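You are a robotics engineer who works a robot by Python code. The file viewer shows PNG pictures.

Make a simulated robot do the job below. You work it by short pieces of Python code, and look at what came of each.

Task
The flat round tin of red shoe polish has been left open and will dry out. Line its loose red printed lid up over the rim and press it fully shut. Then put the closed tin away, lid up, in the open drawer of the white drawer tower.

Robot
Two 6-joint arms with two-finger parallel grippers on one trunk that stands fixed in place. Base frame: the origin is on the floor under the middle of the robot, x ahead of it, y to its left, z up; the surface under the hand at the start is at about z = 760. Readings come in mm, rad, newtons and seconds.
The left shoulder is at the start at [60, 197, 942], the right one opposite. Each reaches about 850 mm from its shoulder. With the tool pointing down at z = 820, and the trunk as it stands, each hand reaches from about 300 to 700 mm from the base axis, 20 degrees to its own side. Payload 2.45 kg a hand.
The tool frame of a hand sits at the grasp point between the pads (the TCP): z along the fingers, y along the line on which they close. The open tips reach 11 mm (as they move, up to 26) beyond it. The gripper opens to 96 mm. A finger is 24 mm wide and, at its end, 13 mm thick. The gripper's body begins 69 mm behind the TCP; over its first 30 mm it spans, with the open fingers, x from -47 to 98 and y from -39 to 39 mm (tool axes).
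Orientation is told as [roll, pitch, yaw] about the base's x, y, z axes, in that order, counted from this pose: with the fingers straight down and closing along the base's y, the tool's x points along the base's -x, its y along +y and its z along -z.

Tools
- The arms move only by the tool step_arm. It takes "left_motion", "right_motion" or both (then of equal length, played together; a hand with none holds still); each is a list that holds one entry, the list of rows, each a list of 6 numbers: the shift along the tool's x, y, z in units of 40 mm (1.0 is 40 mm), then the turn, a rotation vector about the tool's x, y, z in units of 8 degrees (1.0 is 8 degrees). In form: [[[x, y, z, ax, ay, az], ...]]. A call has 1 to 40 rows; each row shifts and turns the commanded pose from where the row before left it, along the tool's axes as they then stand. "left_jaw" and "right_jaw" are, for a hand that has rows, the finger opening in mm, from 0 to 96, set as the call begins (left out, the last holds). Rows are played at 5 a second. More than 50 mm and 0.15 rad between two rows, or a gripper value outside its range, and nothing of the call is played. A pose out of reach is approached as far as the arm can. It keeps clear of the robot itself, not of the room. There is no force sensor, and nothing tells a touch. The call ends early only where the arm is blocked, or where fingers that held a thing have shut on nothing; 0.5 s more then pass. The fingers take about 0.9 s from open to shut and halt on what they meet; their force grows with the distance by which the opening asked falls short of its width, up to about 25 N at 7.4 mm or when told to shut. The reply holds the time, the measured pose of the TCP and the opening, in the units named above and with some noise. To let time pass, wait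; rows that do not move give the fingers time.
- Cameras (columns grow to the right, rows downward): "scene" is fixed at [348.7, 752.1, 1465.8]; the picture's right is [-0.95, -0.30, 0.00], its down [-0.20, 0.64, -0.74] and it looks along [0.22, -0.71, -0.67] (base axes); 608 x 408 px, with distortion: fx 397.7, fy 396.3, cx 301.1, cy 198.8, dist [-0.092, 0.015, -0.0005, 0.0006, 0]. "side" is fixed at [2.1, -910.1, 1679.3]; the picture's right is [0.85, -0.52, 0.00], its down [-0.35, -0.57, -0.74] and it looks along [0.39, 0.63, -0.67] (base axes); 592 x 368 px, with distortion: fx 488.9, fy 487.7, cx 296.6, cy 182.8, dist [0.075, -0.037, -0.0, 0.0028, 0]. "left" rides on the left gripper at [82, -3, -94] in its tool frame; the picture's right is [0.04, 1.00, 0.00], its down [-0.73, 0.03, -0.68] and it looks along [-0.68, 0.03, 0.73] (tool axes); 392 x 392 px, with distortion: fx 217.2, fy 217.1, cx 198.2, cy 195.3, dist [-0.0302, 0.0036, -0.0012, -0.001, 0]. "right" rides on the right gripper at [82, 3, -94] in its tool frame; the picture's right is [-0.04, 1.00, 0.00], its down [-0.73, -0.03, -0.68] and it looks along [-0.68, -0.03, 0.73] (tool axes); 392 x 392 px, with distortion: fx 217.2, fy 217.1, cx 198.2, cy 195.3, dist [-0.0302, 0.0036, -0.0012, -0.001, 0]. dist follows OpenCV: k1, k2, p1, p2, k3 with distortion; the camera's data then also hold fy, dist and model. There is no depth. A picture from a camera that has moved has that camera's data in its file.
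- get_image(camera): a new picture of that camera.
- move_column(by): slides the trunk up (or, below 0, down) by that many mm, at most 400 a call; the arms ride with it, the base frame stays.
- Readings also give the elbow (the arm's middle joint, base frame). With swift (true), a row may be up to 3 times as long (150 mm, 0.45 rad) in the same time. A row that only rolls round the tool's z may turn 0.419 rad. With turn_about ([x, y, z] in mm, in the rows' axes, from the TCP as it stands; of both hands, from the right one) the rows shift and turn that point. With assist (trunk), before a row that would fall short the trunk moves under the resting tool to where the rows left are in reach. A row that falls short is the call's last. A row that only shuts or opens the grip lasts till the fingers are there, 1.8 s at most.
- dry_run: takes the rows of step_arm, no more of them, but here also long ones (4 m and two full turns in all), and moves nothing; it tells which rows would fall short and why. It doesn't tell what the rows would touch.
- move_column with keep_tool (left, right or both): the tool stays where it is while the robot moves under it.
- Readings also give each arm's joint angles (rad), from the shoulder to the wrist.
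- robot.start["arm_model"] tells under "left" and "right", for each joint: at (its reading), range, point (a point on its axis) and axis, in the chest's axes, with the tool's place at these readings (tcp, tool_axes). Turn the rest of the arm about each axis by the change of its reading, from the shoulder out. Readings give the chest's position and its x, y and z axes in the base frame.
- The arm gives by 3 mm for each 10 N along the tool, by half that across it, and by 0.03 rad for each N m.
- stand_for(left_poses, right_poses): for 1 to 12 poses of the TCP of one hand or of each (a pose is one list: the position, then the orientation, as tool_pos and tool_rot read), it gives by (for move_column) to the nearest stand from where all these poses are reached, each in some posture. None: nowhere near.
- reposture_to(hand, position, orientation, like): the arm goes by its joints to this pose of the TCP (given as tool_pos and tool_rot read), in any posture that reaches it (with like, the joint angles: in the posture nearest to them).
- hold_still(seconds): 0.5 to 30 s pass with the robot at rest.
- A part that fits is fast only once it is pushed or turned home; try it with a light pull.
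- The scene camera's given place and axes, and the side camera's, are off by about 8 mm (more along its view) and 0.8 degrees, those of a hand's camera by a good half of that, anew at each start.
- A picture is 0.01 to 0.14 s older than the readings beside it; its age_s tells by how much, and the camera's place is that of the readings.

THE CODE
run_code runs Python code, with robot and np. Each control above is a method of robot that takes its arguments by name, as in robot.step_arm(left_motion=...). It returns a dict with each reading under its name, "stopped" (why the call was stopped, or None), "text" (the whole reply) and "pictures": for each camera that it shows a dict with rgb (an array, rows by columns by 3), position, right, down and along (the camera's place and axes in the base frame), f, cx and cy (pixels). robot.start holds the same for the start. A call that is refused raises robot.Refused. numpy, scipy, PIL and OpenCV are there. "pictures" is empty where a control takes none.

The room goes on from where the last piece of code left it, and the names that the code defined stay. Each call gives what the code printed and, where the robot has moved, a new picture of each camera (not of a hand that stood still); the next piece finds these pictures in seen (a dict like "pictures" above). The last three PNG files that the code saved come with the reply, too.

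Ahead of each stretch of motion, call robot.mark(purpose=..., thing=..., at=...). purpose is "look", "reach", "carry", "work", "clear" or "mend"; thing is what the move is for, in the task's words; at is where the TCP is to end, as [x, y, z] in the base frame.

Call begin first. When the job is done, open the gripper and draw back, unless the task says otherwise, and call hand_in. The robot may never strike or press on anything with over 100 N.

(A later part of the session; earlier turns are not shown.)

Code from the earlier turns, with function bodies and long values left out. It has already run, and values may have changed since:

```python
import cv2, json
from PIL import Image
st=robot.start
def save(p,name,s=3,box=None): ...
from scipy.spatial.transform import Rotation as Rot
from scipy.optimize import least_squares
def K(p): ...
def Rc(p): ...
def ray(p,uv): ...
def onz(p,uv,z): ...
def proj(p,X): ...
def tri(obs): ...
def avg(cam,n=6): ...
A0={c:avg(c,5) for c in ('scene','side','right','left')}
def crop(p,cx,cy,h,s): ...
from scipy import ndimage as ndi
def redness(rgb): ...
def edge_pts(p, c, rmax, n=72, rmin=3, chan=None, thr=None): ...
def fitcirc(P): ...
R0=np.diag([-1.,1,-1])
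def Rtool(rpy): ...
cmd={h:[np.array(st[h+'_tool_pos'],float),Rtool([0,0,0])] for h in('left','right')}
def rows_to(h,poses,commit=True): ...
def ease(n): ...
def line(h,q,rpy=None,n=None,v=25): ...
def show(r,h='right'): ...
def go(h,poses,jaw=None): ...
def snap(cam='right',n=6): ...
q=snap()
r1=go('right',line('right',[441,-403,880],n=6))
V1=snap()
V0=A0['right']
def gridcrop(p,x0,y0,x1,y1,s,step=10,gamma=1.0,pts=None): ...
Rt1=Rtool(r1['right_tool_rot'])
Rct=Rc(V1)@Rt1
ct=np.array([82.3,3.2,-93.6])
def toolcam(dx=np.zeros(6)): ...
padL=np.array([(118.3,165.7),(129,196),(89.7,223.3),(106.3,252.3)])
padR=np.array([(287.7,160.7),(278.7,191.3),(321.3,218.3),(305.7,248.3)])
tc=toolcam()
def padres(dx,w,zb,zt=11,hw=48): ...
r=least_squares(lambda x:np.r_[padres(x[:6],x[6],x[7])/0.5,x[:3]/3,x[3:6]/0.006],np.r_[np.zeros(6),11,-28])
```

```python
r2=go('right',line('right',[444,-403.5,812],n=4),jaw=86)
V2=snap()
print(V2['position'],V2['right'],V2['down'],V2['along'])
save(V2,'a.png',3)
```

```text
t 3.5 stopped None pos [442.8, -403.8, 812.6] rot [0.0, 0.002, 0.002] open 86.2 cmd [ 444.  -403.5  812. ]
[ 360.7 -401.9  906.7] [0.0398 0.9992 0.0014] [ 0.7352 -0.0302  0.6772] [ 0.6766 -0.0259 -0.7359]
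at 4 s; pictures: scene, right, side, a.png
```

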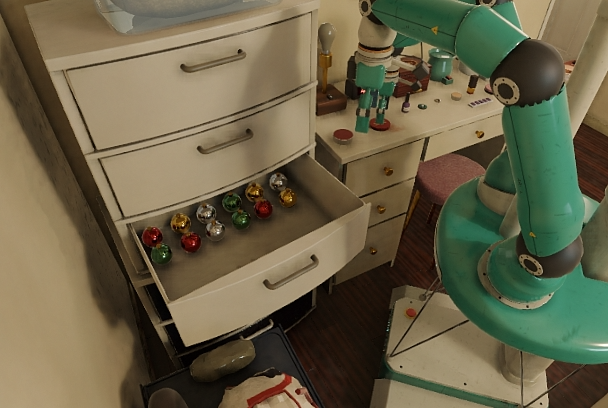

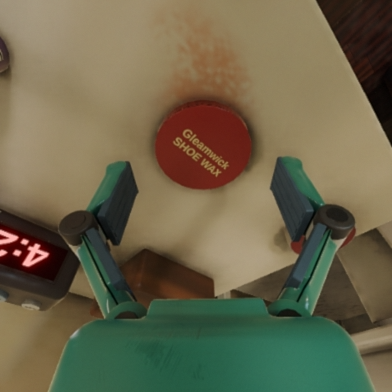

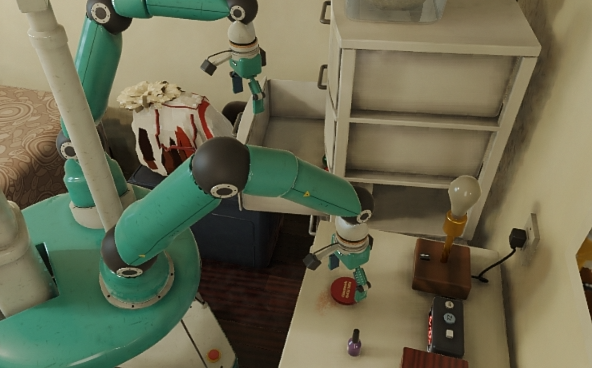

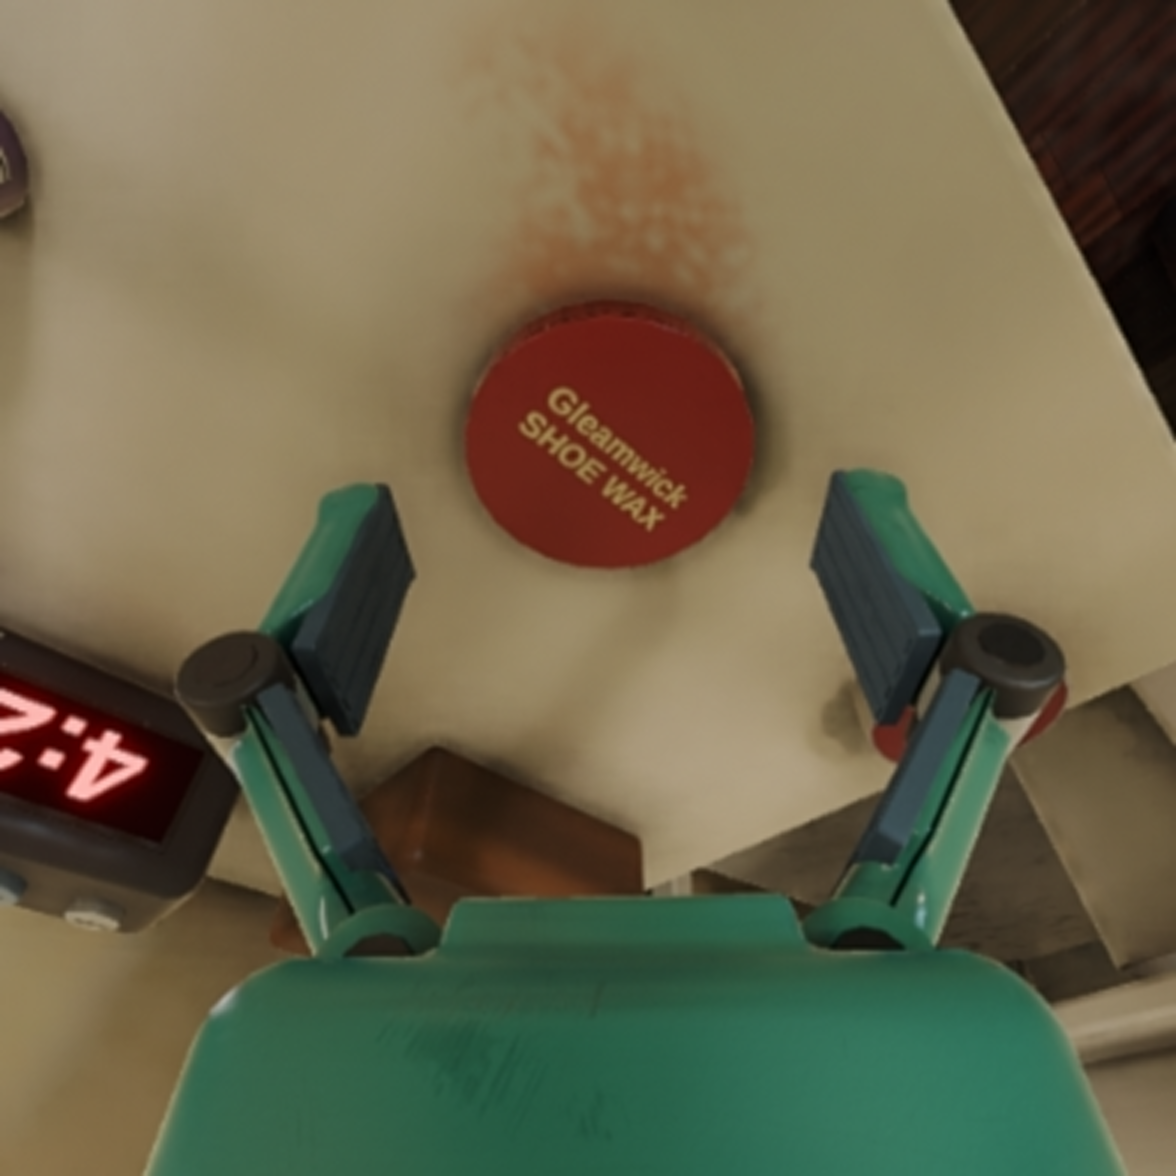

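```python
Image.fromarray(np.hstack([gridcrop(V2,80,145,150,255,9,gamma=0.6),gridcrop(V2,260,145,330,255,9,gamma=0.6)])).save('a.png')
Rct=np.mean([Rc(V0)@Rtool(st['right_tool_rot']),Rc(V1)@Rtool(r1['right_tool_rot']),Rc(V2)@Rtool(r2['right_tool_rot'])],0)
u,s,vt=np.linalg.svd(Rct);Rct=u@vt;print(Rct)
ct=np.array([82.4,3.0,-93.5])
def toolpose(V,r,h='right'):
    Ra=Rtool(r[h+'_tool_rot']); Rb=Rc(V).T@Rct
    R=Rot.from_matrix([Ra,Rb]).mean().as_matrix()
    p=0.5*(np.array(r[h+'_tool_pos'])+V['position']-Rb@ct)
    return p,R
def wcam(V,tp,dx,dp=np.zeros(6)):
    tc=toolcam(dx); p,R=tp; R=Rot.from_rotvec(dp[3:]).as_matrix()@R
    q=dict(tc); q['rgb']=V['rgb']; q['position']=p+dp[:3]+R@tc['position']
    for k in('right','down','along'): q[k]=R@tc[k]
    return q
Vs=[V0,V1,V2]; TP=[toolpose(V0,st),toolpose(V1,r1),toolpose(V2,r2)]
def rect(p,c,z,h,res=0.25):
    g=np.arange(-h,h+1e-6,res); X,Y=np.meshgrid(c[0]+g,c[1]+g,indexing='ij')
    uv=proj(p,np.c_[X.ravel(),Y.ravel(),np.full(X.size,z)]).astype(np.float32)
    return cv2.remap(p['rgb'].astype(np.float32),uv[:,0].reshape(X.shape),uv[:,1].reshape(X.shape),cv2.INTER_CUBIC)
def match(pa,pb,c,z,h=8,s=5,res=0.25,cb=None,zb=None):
    cb=c if cb is None else cb; zb=z if zb is None else zb
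    f=lambda im:(lambda g:ndi.gaussian_filter(g,2)-ndi.gaussian_filter(g,14))(im[...,1])
    m=int(6/res)
    a=f(rect(pa,c,z,h+6))[m:-m,m:-m];b=f(rect(pb,cb,zb,h+s+6))[m:-m,m:-m]
    M=cv2.matchTemplate(b,a,cv2.TM_CCOEFF_NORMED); i,j=np.unravel_index(M.argmax(),M.shape)
    if min(i,j)==0 or max(i,j)==M.shape[0]-1: return None,0,None
    di=0.5*(M[i-1,j]-M[i+1,j])/(M[i-1,j]-2*M[i,j]+M[i+1,j]);dj=0.5*(M[i,j-1]-M[i,j+1])/(M[i,j-1]-2*M[i,j]+M[i,j+1])
    d=np.array([i+di,j+dj])*res-s
    return proj(pb,[cb[0]+d[0],cb[1]+d[1],zb])[0],M.max(),d
C=[wcam(V,tp,np.zeros(6)) for V,tp in zip(Vs,TP)]
tracks=[]
for kind,z,px in (('lid',772,[(185,139),(195,147),(203,154),(211,161),(219,168)]),('desk',760,[(190,60),(200,75),(215,78),(230,80),(220,60),(200,45),(185,78),(232,68)])):
    for uv in px:
        c=onz(C[2],uv,z)[0]; obs={2:np.array(uv,float)}
        for i in(1,0):
            m,sc,d=match(C[2],C[i],c,z)
            print(kind,uv,i,round(float(sc),2),None if d is None else d.round(2))
            if sc>0.7: obs[i]=m
        tracks.append((kind,c,obs))
Image.fromarray(gridcrop(V2,145,85,265,200,9,gamma=0.7)).save('b.png')
```

```text
[[-4.26653566e-02  9.99089417e-01 -6.20132583e-05]
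 [-7.33512744e-01 -3.13662484e-02 -6.78951554e-01]
 [-6.78335258e-01 -2.89222227e-02  7.34183072e-01]]
lid (185, 139) 1 0.98 [-0.26  0.43]
lid (185, 139) 0 0.95 [0.28 1.15]
lid (195, 147) 1 0.99 [-0.19  0.46]
lid (195, 147) 0 0.96 [0.29 1.17]
lid (203, 154) 1 0.99 [-0.19  0.47]
lid (203, 154) 0 0.97 [0.25 1.18]
lid (211, 161) 1 0.98 [-0.15  0.49]
lid (211, 161) 0 0.96 [0.33 1.13]
lid (219, 168) 1 0.98 [-0.05  0.6 ]
lid (219, 168) 0 0.95 [0.39 1.3 ]
desk (190, 60) 1 0.99 [-0.56  0.52]
desk (190, 60) 0 0.98 [-0.27  1.34]
desk (200, 75) 1 0.98 [-0.47  0.45]
desk (200, 75) 0 0.96 [-0.03  1.39]
desk (215, 78) 1 0.98 [-0.54  0.51]
desk (215, 78) 0 0.96 [-0.3   1.34]
desk (230, 80) 1 0.98 [-0.57  0.57]
desk (230, 80) 0 0.94 [-0.35  1.36]
desk (220, 60) 1 0.99 [-0.57  0.54]
desk (220, 60) 0 0.98 [-0.32  1.28]
desk (200, 45) 1 0.99 [-0.54  0.52]
desk (200, 45) 0 0.98 [-0.23  1.29]
desk (185, 78) 1 0.96 [-0.52  0.43]
desk (185, 78) 0 0.94 [-0.17  1.3 ]
desk (232, 68) 1 0.98 [-0.59  0.58]
desk (232, 68) 0 0.96 [-0.34  1.36]
at 4 s; pictures: a.png, b.png
```

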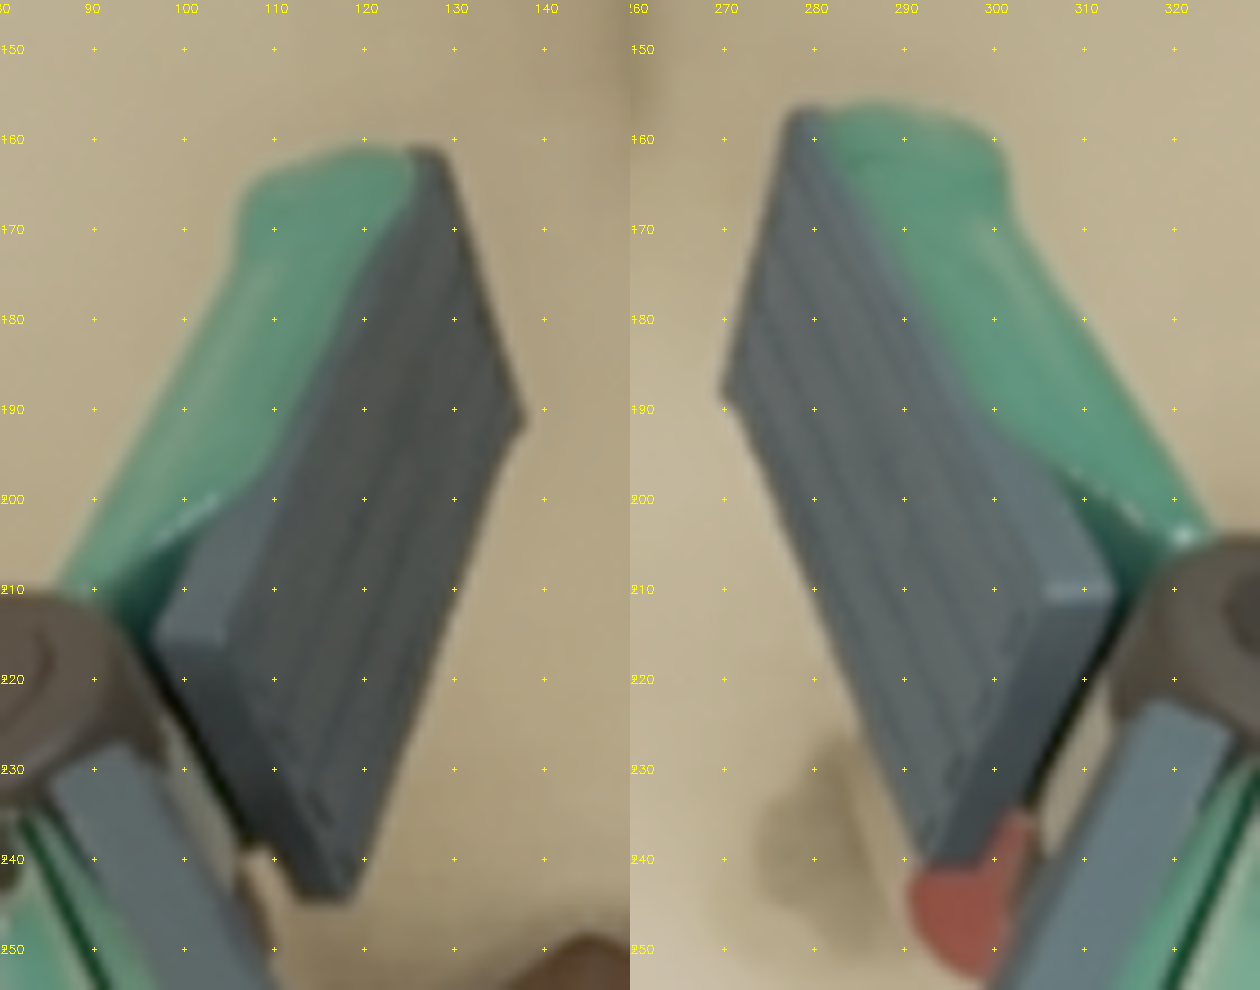

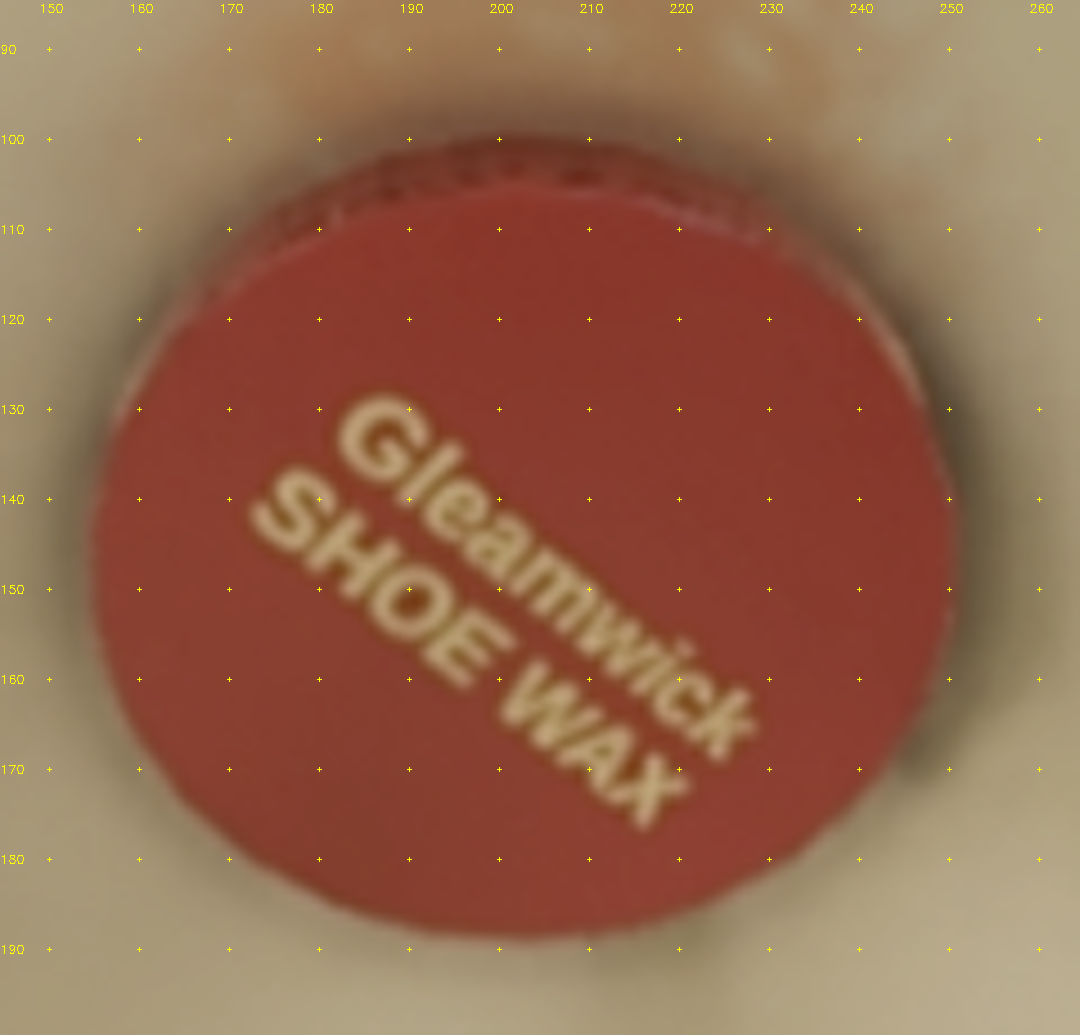

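```python
padL2=np.array([(129,161),(138.2,191.5),(104.3,215.7),(118.3,245)]);padR2=np.array([(277,156.5),(269.4,188),(305.5,211),(292.5,241.2)])
def circ(c,r,z,ang): return np.c_[c[0]+r*np.cos(ang),c[1]+r*np.sin(ang),np.full(len(ang),z)]
def refine_edge(p,c,r,z,ang,w=2.5,chan='g',sign=1,ming=3):
    I=p['rgb'][...,1].astype(float) if chan=='g' else (-redness(p['rgb'])*150 if chan=='r' else p['rgb'].astype(float).mean(2))
    a=proj(p,circ(c,r,z,ang));b=proj(p,circ(c,r,z,ang+0.01));o=proj(p,circ(c,r+1,z,ang))
    t=b-a;n=np.c_[t[:,1],-t[:,0]];n/=np.linalg.norm(n,axis=1,keepdims=True);n*=np.sign(((o-a)*n).sum(1))[:,None]
    s=np.arange(-w-1,w+1.01,0.05);out=[]
    If=ndi.spline_filter(I)
    for A,N in zip(a,n):
        v=ndi.map_coordinates(If,[A[1]+s*N[1],A[0]+s*N[0]],order=3,prefilter=False)
        g=sign*ndi.gaussian_filter1d(v,10,order=1)/0.05
        g=g[20:-20];i=g.argmax()
        if g[i]>ming and 0<i<len(g)-1: out.append(A+N*s[20+i])
    return np.array(out).reshape(-1,2)
far=np.radians(np.arange(-105,106,6.))
lidE=[refine_edge(c,(443,-401.3),34,772,far) for c in C]
for c,e in zip(C,lidE): print(len(e),fitcirc(onz(c,e,772)))
near=np.radians(np.arange(150,211,5.))
lidB=refine_edge(C[2],(443,-401.3),34,760,near,chan='r')
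print(np.hypot(*(onz(C[2],lidB,760)[:,:2]-fitcirc(onz(C[2],lidE[2],772))[0][:2]).T).round(1))
def unpack(x):
    return x[:6],x[6:24].reshape(3,6),x[24],x[25],x[26:29],x[29:35],x[35:].reshape(-1,2)
def res(x):
    dx,dp,zl,zd,lc,pd,XY=unpack(x)
    Cs=[wcam(V,tp,dx,d) for V,tp,d in zip(Vs,TP,dp)]
    out=[dx[:3]/2.8,dx[3:]/0.005,(dp[:,:3]/0.3).ravel(),(dp[:,3:]/0.001).ravel()]
    for (kind,c,obs),xy in zip(tracks,XY):
        for i,uv in obs.items(): out.append((proj(Cs[i],[*xy,zl if kind=='lid' else zd])[0]-uv)/0.1)
    for c,e in zip(Cs,lidE):
        P=onz(c,e,zl);out.append((np.hypot(P[:,0]-lc[0],P[:,1]-lc[1])-lc[2])/0.4)
    w,L,zt1,zt2,g1,g2=pd; tc=toolcam(dx)
    for PL,PR,hw,zt in((padL,padR,48,zt1),(padL2,padR2,43.05,zt2)):
        for P,s in((PL,-1),(PR,1)):
            out.append(((proj(tc,[(w,s*(hw+g1),zt),(-w,s*(hw+g1),zt),(w,s*(hw+g2),zt-L),(-w,s*(hw+g2),zt-L)])-P)/0.6).ravel())
    out.append([(zt1-11)/0.5,g1/0.7,g2/0.7])
    return np.concatenate(out)
x0=np.r_[np.zeros(24),772,760,443,-402,34,11,43,11,15,0,0,np.ravel([t[1][:2] for t in tracks])]
sol=least_squares(res,x0,x_scale='jac');sd=np.sqrt(np.diag(np.linalg.inv(sol.jac.T@sol.jac)))
np.set_printoptions(suppress=True,precision=4,linewidth=150)
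for a,b in list(zip(unpack(sol.x),unpack(sd)))[:6]: print(a,'+-',b if np.ndim(b)<2 else '')
print(sol.cost,len(sol.fun),sol.fun[-35:].round(1))
DX=sol.x[:6]
```

```text
35 (array([ 443.89, -399.99,   34.78]), 0.23)
36 (array([ 443.14, -400.52,   34.83]), 0.2)
36 (array([ 443.88, -401.59,   33.84]), 0.13)
[33.7 33.6 33.4 33.6 33.4 33.4 33.4 33.3 33.5 33.4 33.5 33.6]
[-1.3441 -2.1913  3.338   0.0044 -0.0026 -0.0022] +- [0.7881 0.3565 1.0715 0.0018 0.0022 0.0025]
[[-0.0951 -0.2113 -0.0228 -0.0006  0.0004 -0.0003]
 [ 0.2971 -0.0023 -0.1996 -0.0001 -0.0002 -0.0003]
 [-0.202   0.2136  0.2224  0.0003 -0.0003  0.0006]] +- 
766.9436451260708 +- 1.2150852397785221
755.7182777558019 +- 1.4494107186463343
[ 446.4855 -403.742    34.7785] +- [0.8862 0.3031 0.1123]
[11.3871 41.8509 10.8954 15.1567 -0.5019  0.938 ] +- [0.1523 0.4631 0.4932 0.5368 0.4313 0.4431]
91.94005382446723 244 [ 0.9  0.7  0.2 -0.9 -0.9 -0.1  0.6  0.4  0.4  0.4  0.9  0.2 -0.2 -0.9 -1.2  0.5  0.4  1.  -0.1 -1.1 -1.1 -0.2  0.6  0.4  0.   0.8  0.6 -1.3  0.3
 -0.7 -0.6  0.7 -0.2 -0.7  1.3]
at 4 s; pictures: none, as the robot has not moved
```

```python
def refine_edge(p,c,r,z,ang,w=2.5,chan='rg',sign=1,ming=3):
    f=p['rgb'].astype(float)
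    I={'g':f[...,1],'rg':f[...,1]-f[...,0],'l':f.mean(2),'r':f[...,0]}[chan]
    a=proj(p,circ(c,r,z,ang));b=proj(p,circ(c,r,z,ang+0.01));o=proj(p,circ(c,r+1,z,ang))
    t=b-a;n=np.c_[t[:,1],-t[:,0]];n/=np.linalg.norm(n,axis=1,keepdims=True);n*=np.sign(((o-a)*n).sum(1))[:,None]
    s=np.arange(-w-2,w+2.01,0.05);out=[]
    If=ndi.spline_filter(I)
    for A,N in zip(a,n):
        v=ndi.map_coordinates(If,[A[1]+s*N[1],A[0]+s*N[0]],order=3,prefilter=False)
        g=sign*ndi.gaussian_filter1d(v,14,order=1)/0.05
        g=g[40:-40];i=g.argmax()
        if g[i]>ming and 0<i<len(g)-1: out.append(A+N*s[40+i])
    return np.array(out).reshape(-1,2)
print(V1['rgb'][113,160:171].T, V2['rgb'][146,149:160].T,sep='\n')
lidE=[refine_edge(c,(443.5,-401.3),34,772,far) for c in C]
for c,e in zip(C,lidE): print(len(e),fitcirc(onz(c,e,772)))
sol=least_squares(res,x0,x_scale='jac');sd=np.sqrt(np.diag(np.linalg.inv(sol.jac.T@sol.jac)))
for a,b in list(zip(unpack(sol.x),unpack(sd)))[:6]: print(a,'+-',b if np.ndim(b)<2 else '')
print(sol.cost,len(sol.fun))
DX=sol.x[:6]
S2=snap('side');N2=snap('scene')
Image.fromarray(np.hstack([gridcrop(S2,315,255,385,325,10,step=0,gamma=0.7),gridcrop(N2,345,80,415,150,10,step=0,gamma=0.7)])).save('a.png')
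```

```text
[[127 120 112 107 109 114 110 114 116 115 115]
 [106 101  93  87  82  73  50  42  40  40  40]
 [ 73  68  61  57  55  50  32  27  28  26  26]]
[[109 102  95  90  92  99 102 103 106 107 106]
 [ 91  85  78  72  68  63  51  38  36  36  36]
 [ 61  55  51  47  46  43  35  26  25  24  24]]
36 (array([ 443.94, -400.43,   34.37]), 0.12)
36 (array([ 443.43, -401.02,   34.3 ]), 0.08)
36 (array([ 443.47, -401.48,   34.03]), 0.08)
[-1.4018 -2.1769  3.2629  0.0045 -0.0019 -0.0022] +- [0.7877 0.3564 1.0719 0.0018 0.0022 0.0025]
[[-0.0999 -0.1758  0.0474 -0.0004  0.0003 -0.    ]
 [ 0.2834 -0.0044 -0.2074 -0.     -0.0002  0.0001]
 [-0.1836  0.1801  0.16    0.     -0.0001 -0.    ]] +- 
767.3081584710209 +- 1.2144978990221396
756.6146785653439 +- 1.4452394652370522
[ 446.135  -404.0029   34.5119] +- [0.8846 0.3025 0.1119]
[11.3812 41.8817 10.8975 15.1606 -0.4928  0.9312] +- [0.1522 0.4634 0.4932 0.5368 0.4313 0.4431]
22.63176353480136 245
at 4 s; pictures: a.png
```

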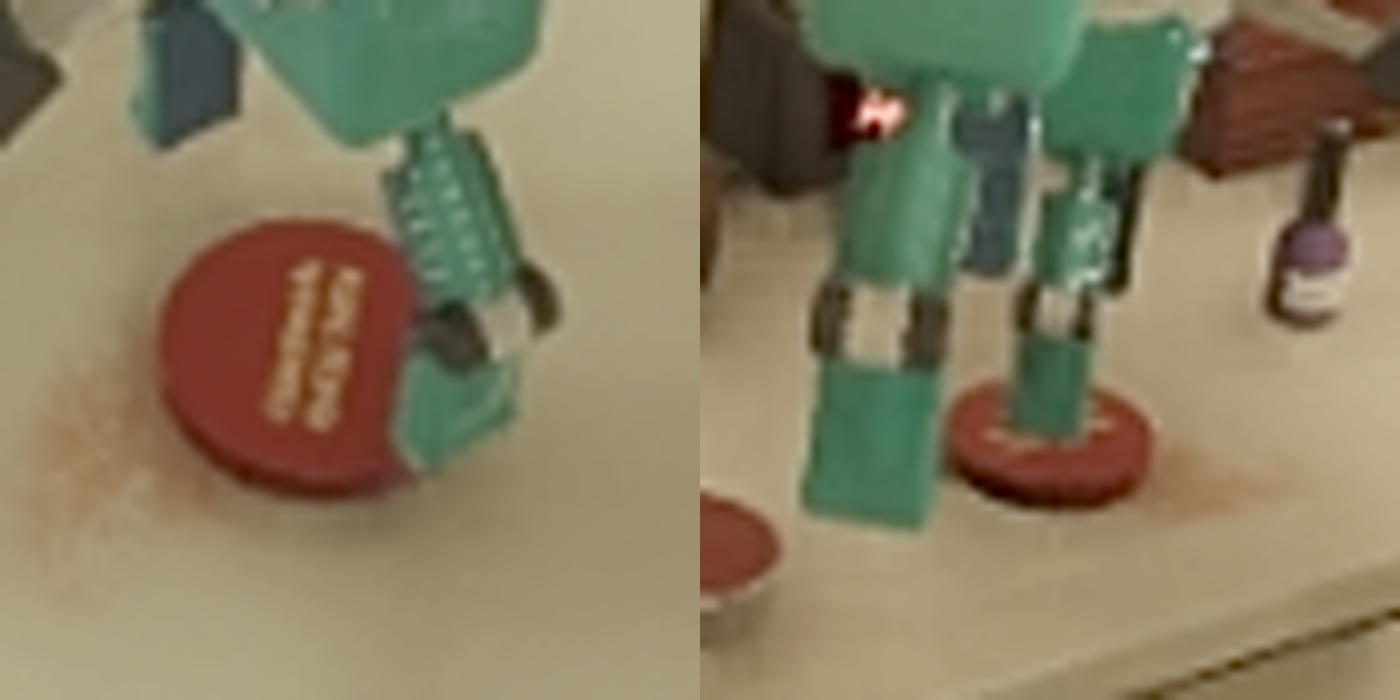

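```python
robot.mark(purpose='reach',thing='red printed lid',at=[446,-404,780])
r3=go('right',line('right',[447,-403.6,779.8],n=4),jaw=79)
V3=snap()
r4=go('right',[tuple(cmd['right'])],jaw=55)
V4=snap()
print(V3['position'],V4['position'],V4['along'])
Image.fromarray(np.vstack([gridcrop(V3,90,110,320,240,6,step=0,gamma=0.7),gridcrop(V4,90,110,320,240,6,step=0,gamma=0.7)])).save('a.png')
```

```text
t 4.7 stopped None pos [447.6, -403.2, 780.4] rot [-0.001, 0.002, 0.0] open 78.9 cmd [ 447.  -403.6  779.8]
t 5.4 stopped None pos [447.6, -403.6, 780.8] rot [0.001, 0.002, 0.0] open 69.6 cmd [ 447.  -403.6  779.8]
[ 364.5 -399.7  874.4] [ 364.5 -400.   874.8] [ 0.6755 -0.0254 -0.737 ]
at 5 s; pictures: scene, right, side, a.png
```

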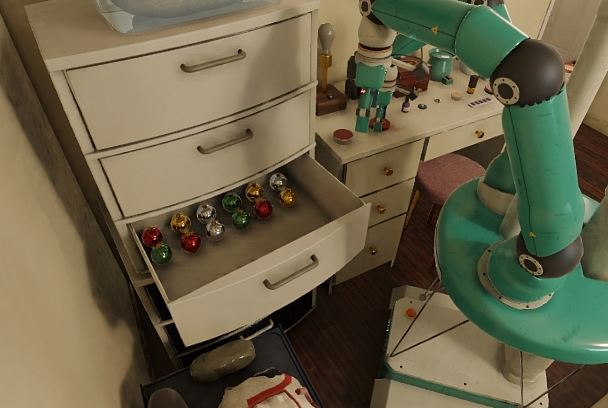

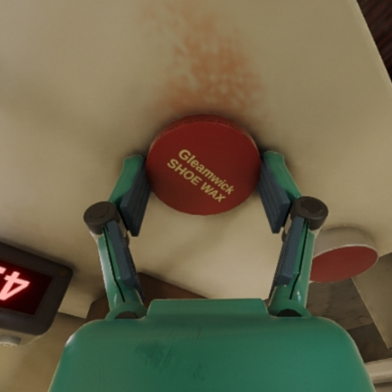

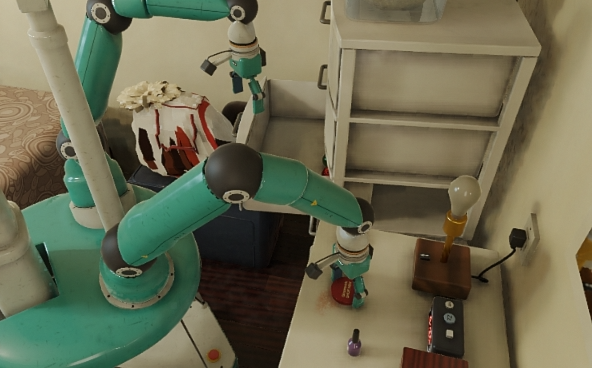

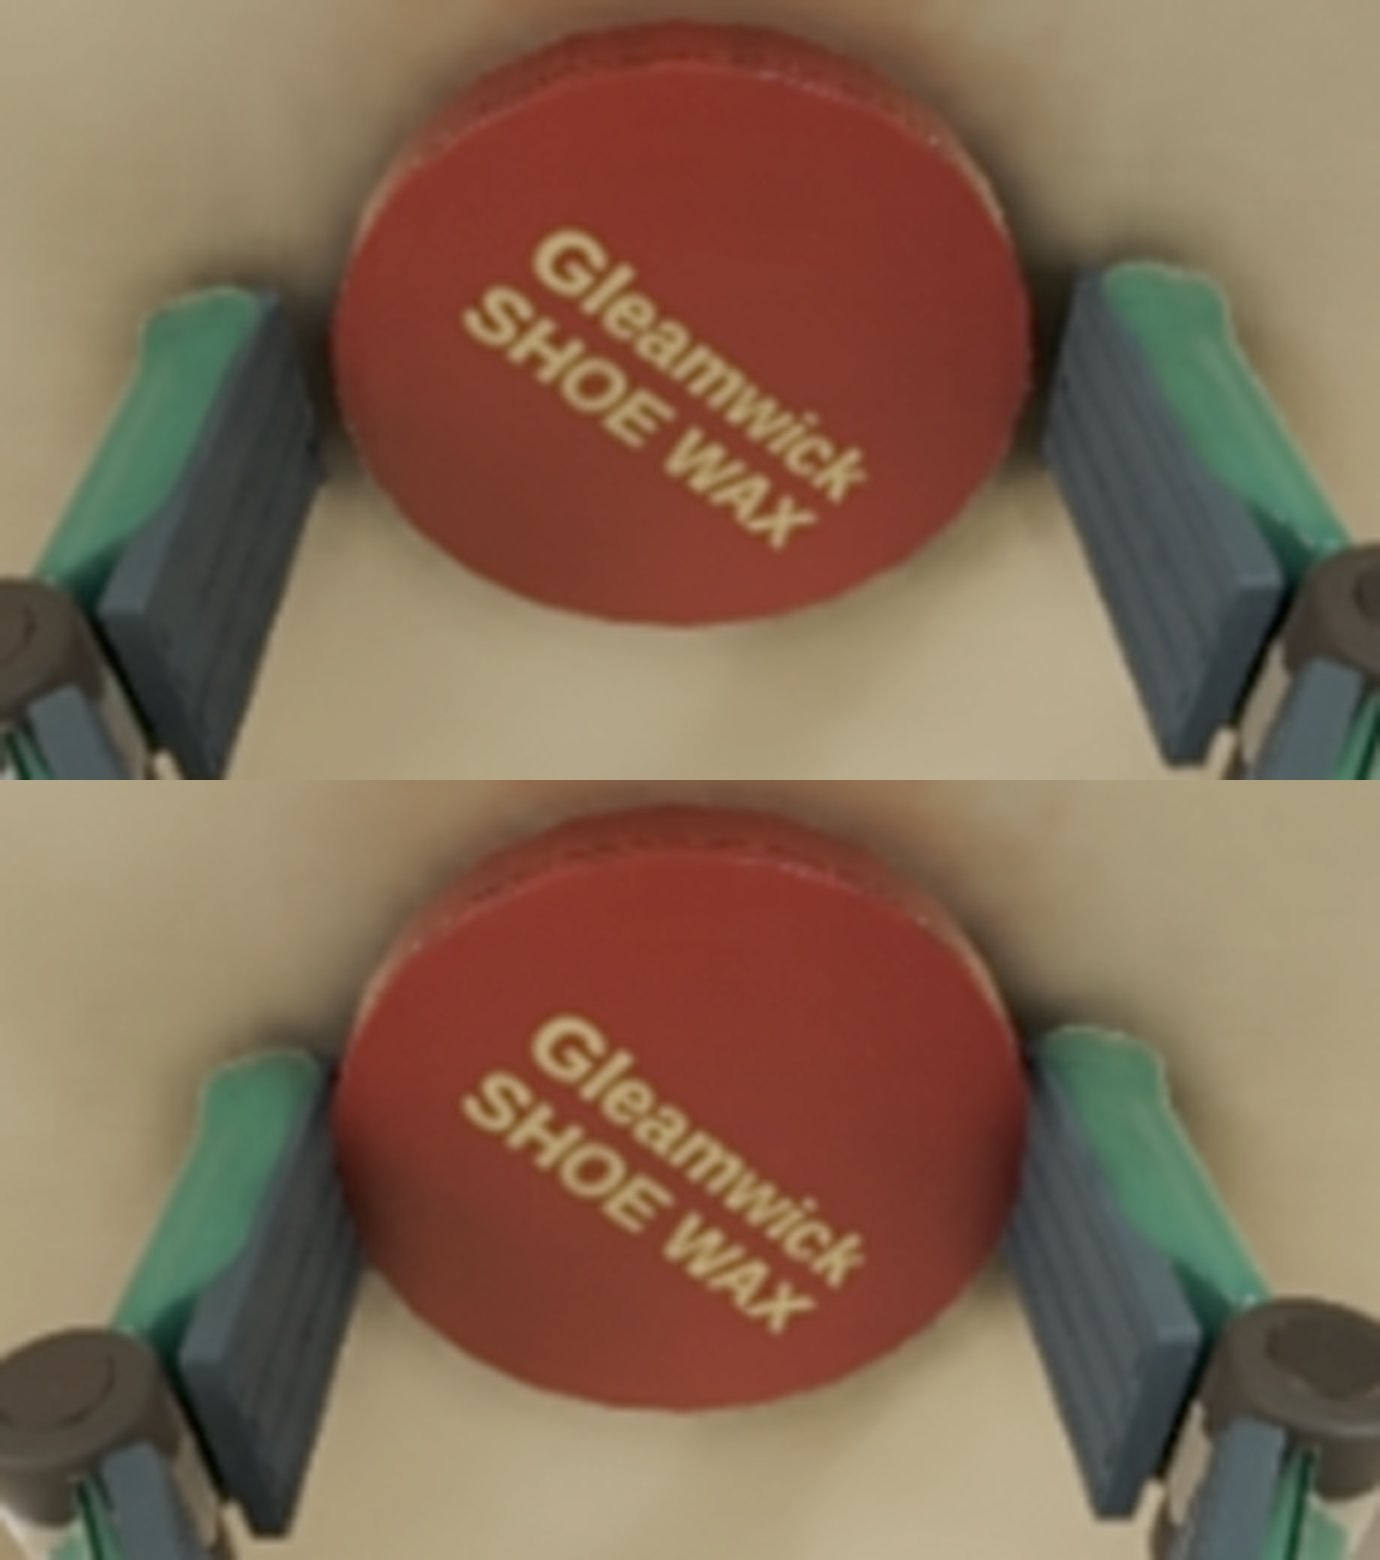

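```python
Vs=[V0,V1,V2,V3,V4]; TP=TP[:3]+[toolpose(V3,r3),toolpose(V4,r4)]
C=[wcam(V,tp,DX) for V,tp in zip(Vs,TP)]
full=np.radians(np.arange(0,360,5.))
e0=refine_edge(C[0],(545,-287),29.3,777,full)
for z in(772,776,780): print(z,fitcirc(onz(C[0],e0,z)))
c0=fitcirc(onz(C[0],e0,776))[0]
ims=[]
for i,b in((0,(255,110,335,180)),(1,(260,160,340,230)),(2,(280,200,360,270)),(4,(305,220,385,290))):
    ims.append(gridcrop(Vs[i],*b,9,step=0,gamma=0.7,pts=[(proj(C[i],circ(c0,29.3,776,full)),(0,255,255)),(proj(C[i],circ(c0,31.5,756.6,full)),(255,255,0))]))
Image.fromarray(np.vstack([np.hstack(ims[:2]),np.hstack(ims[2:])])).save('a.png')
pts=[]
for wp,yaw,col in(([470,-362,820],38,(0,255,255)),([545,-287,835],38,(255,255,0))):
    c=wcam(V4,(np.array(wp,float),Rtool([0,0,np.radians(yaw)])),DX)
    pts.append((proj(c,circ(c0,31.5,776,full)),col))
Image.fromarray(gridcrop(V4,0,0,392,392,3,step=0,pts=pts)).save('b.png')
# tower
for k,v in {'tower top front right':{'scene':(797/2.5,22/2.5),'side':(851/2.5,120/2.5)},
 'rail1':{'scene':(793/2.5,205/2.5),'left':(157/3,822/3)},
 'handle2 right':{'scene':(622/2.5,326/2.5),'left':(645/3,838/3)},
 'bulb':{'scene':(818/2.5,80/2.5),'side':(1161/2.5,475/2.5)},
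 'nail top':{'scene':(1020/2.5,233/2.5),'side':(891/2.5,827/2.5),'right':(305/3,80/3)}}.items():
    X,e=tri([(A0[c],np.array(uv)-0.33) for c,uv in v.items()]); print(k,X.round(1),e,'n,t',X[:2]@[.785,-.62],X[:2]@[.62,.785])
```

```text
772 (array([ 546.34, -285.51,   30.49]), 0.14)
776 (array([ 543.99, -287.31,   30.11]), 0.13)
780 (array([ 541.65, -289.1 ,   29.73]), 0.13)
tower top front right [ 586.8 -135.  1200.8] [array([1.4, 1.9]), array([ 1.5, -2. ])] n,t 544.3478270193744 257.83712725535315
rail1 [ 588.7 -133.9 1025.5] [array([0.1, 1.7]), array([-2.8,  3.5])] n,t 545.142671668132 259.85236773178326
handle2 right [691.   58.9 979.1] [array([0.9, 2.6]), array([-1.4,  3.9])] n,t 505.8974174761857 474.6363008593519
bulb [ 650.7 -478.8 1031.4] [array([1.1, 1.3]), array([ 1.9, -1.9])] n,t 807.6725123092434 27.609154678693415
nail top [ 372.6 -526.8  837.2] [array([0.8, 2.1]), array([ 1. , -3.6]), array([-7.5, -0.3])] n,t 619.143813811093 -182.54435183458298
at 5 s; pictures: a.png, b.png
```

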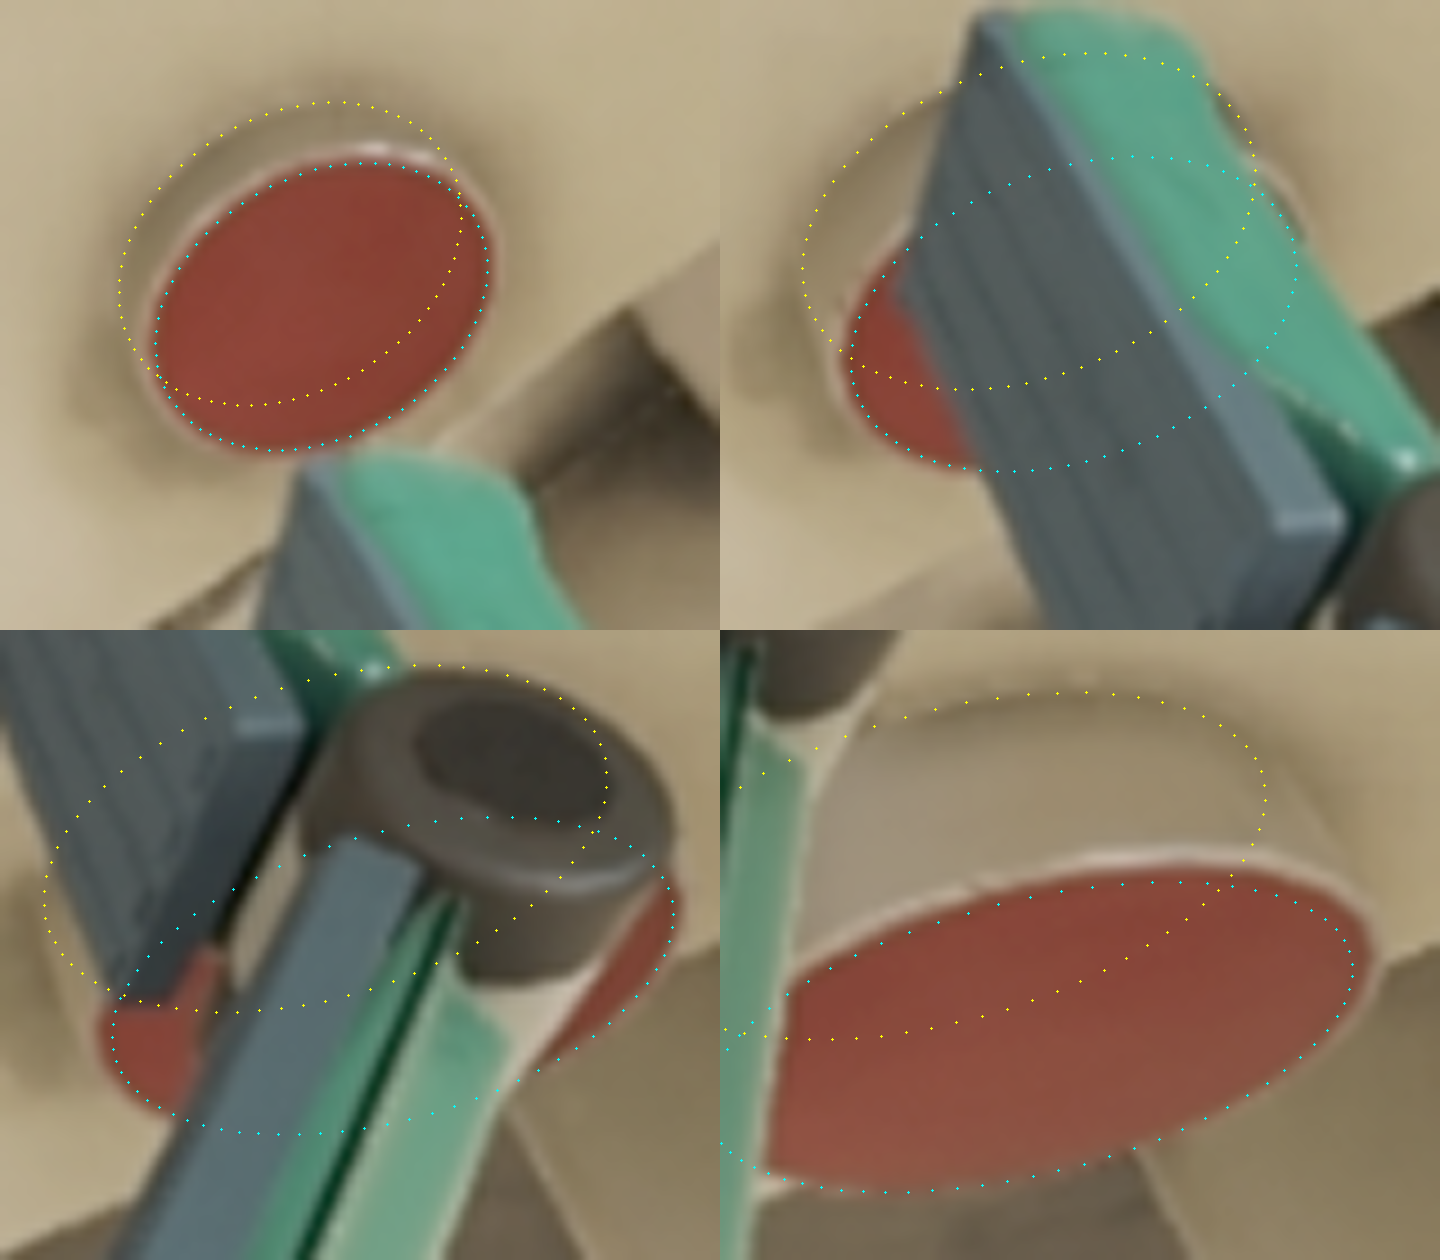

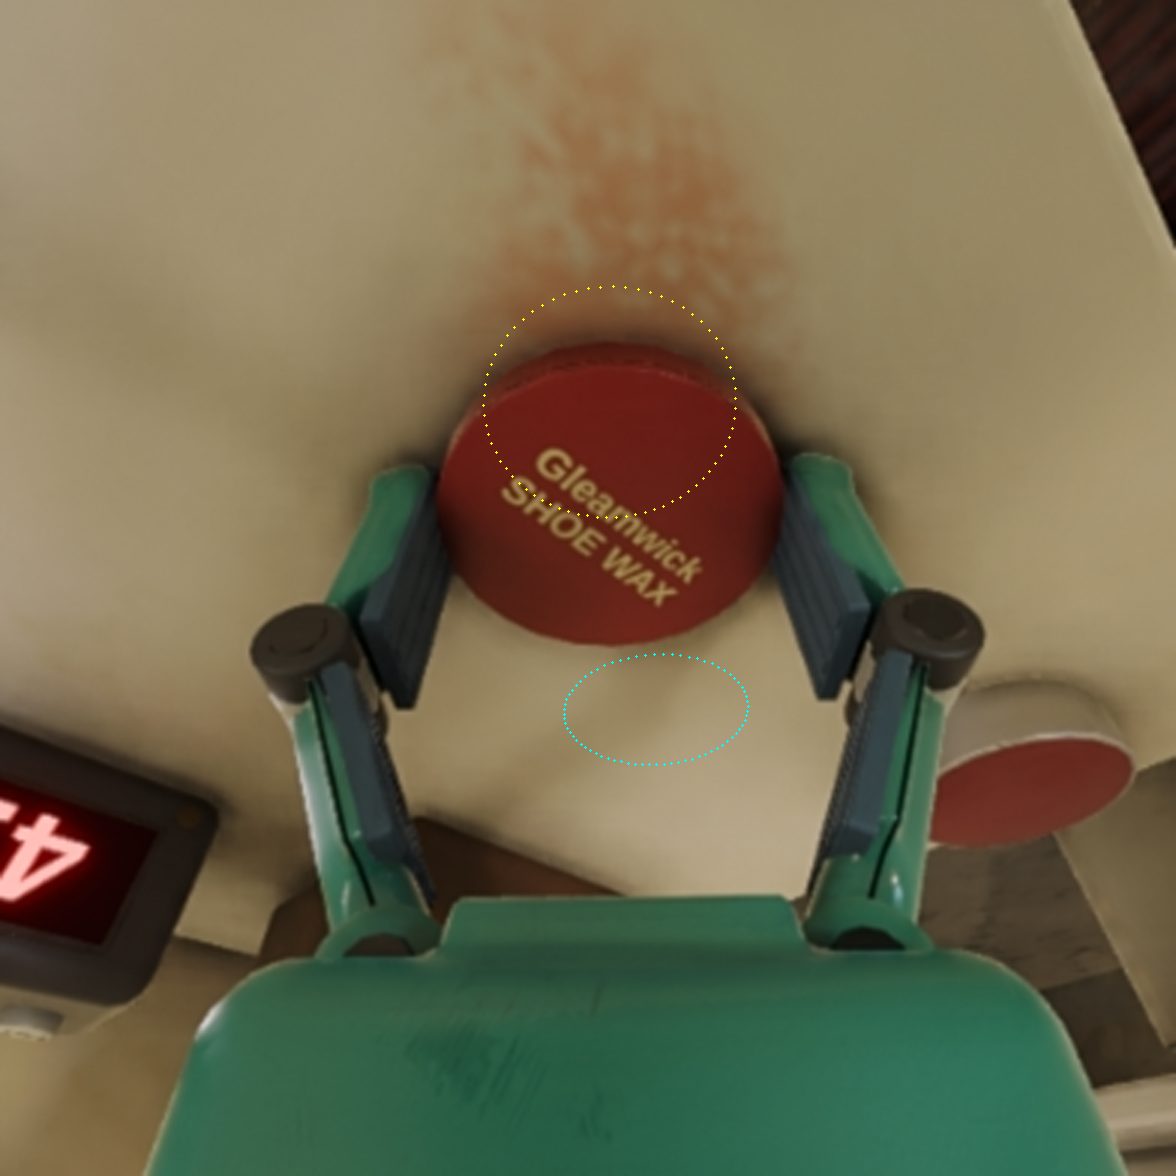

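```python
def bez(h,ctrl,rpy=None,n=8):
    p,R=cmd[h]; P=[p]+[np.array(c,float) for c in ctrl]; Q=R if rpy is None else Rtool(rpy)
    w=Rot.from_matrix(R.T@Q).as_rotvec()
    from math import comb
    t=np.linspace(0,1,400)[:,None]; m=len(P)-1
    B=sum(comb(m,i)*t**i*(1-t)**(m-i)*P[i] for i in range(m+1))
    L=np.r_[0,np.cumsum(np.linalg.norm(np.diff(B,axis=0),axis=1))]; L/=L[-1]
    return [(np.array([np.interp(s,L,B[:,k]) for k in range(3)]),R@Rot.from_rotvec(w*s).as_matrix()) for s in ease(n)]
e4=refine_edge(C[4],(446.1,-404),34.5,767.3,np.radians(np.arange(-70,71,4.)))
e3=refine_edge(C[3],(446.1,-404),34.5,767.3,far)
print(fitcirc(onz(C[3],e3,767.3)),fitcirc(onz(C[4],e4,767.3)),TP[3][0],TP[4][0])
robot.mark(purpose='carry',thing='red printed lid',at=[545,-287,798])
r5=go('right',bez('right',[[450,-400,835],[510,-330,835],[545.3,-287,826]],n=8))
V5=snap(); L5=snap('left')
Vs.append(V5);TP.append(toolpose(V5,r5));C.append(wcam(V5,TP[5],DX))
print(TP[5])
Image.fromarray(gridcrop(V5,120,70,290,230,7,step=0,gamma=0.7,pts=[(proj(C[5],circ(c0,30.1,776,full)),(0,255,255))])).save('a.png')
Image.fromarray(gridcrop(L5,0,70,130,200,8,step=0,gamma=0.7)).save('b.png')
```

```text
(array([ 445.77, -402.71,   34.28]), 0.09) (array([ 446.97, -403.16,   34.3 ]), 0.09) [ 447.0988 -402.7295  780.5107] [ 447.0689 -403.0809  780.8845]
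t 7.5 stopped None pos [546.1, -286.9, 827.1] rot [-0.001, 0.002, 0.0] open 69.6 cmd [ 545.3 -287.   826. ]
(array([ 545.6   , -286.7763,  827.1257]), array([[-1.    , -0.0014, -0.0037],
       [-0.0014,  1.    ,  0.0001],
       [ 0.0037,  0.0001, -1.    ]]))
at 7 s; pictures: scene, right, side, a.png, b.png
```

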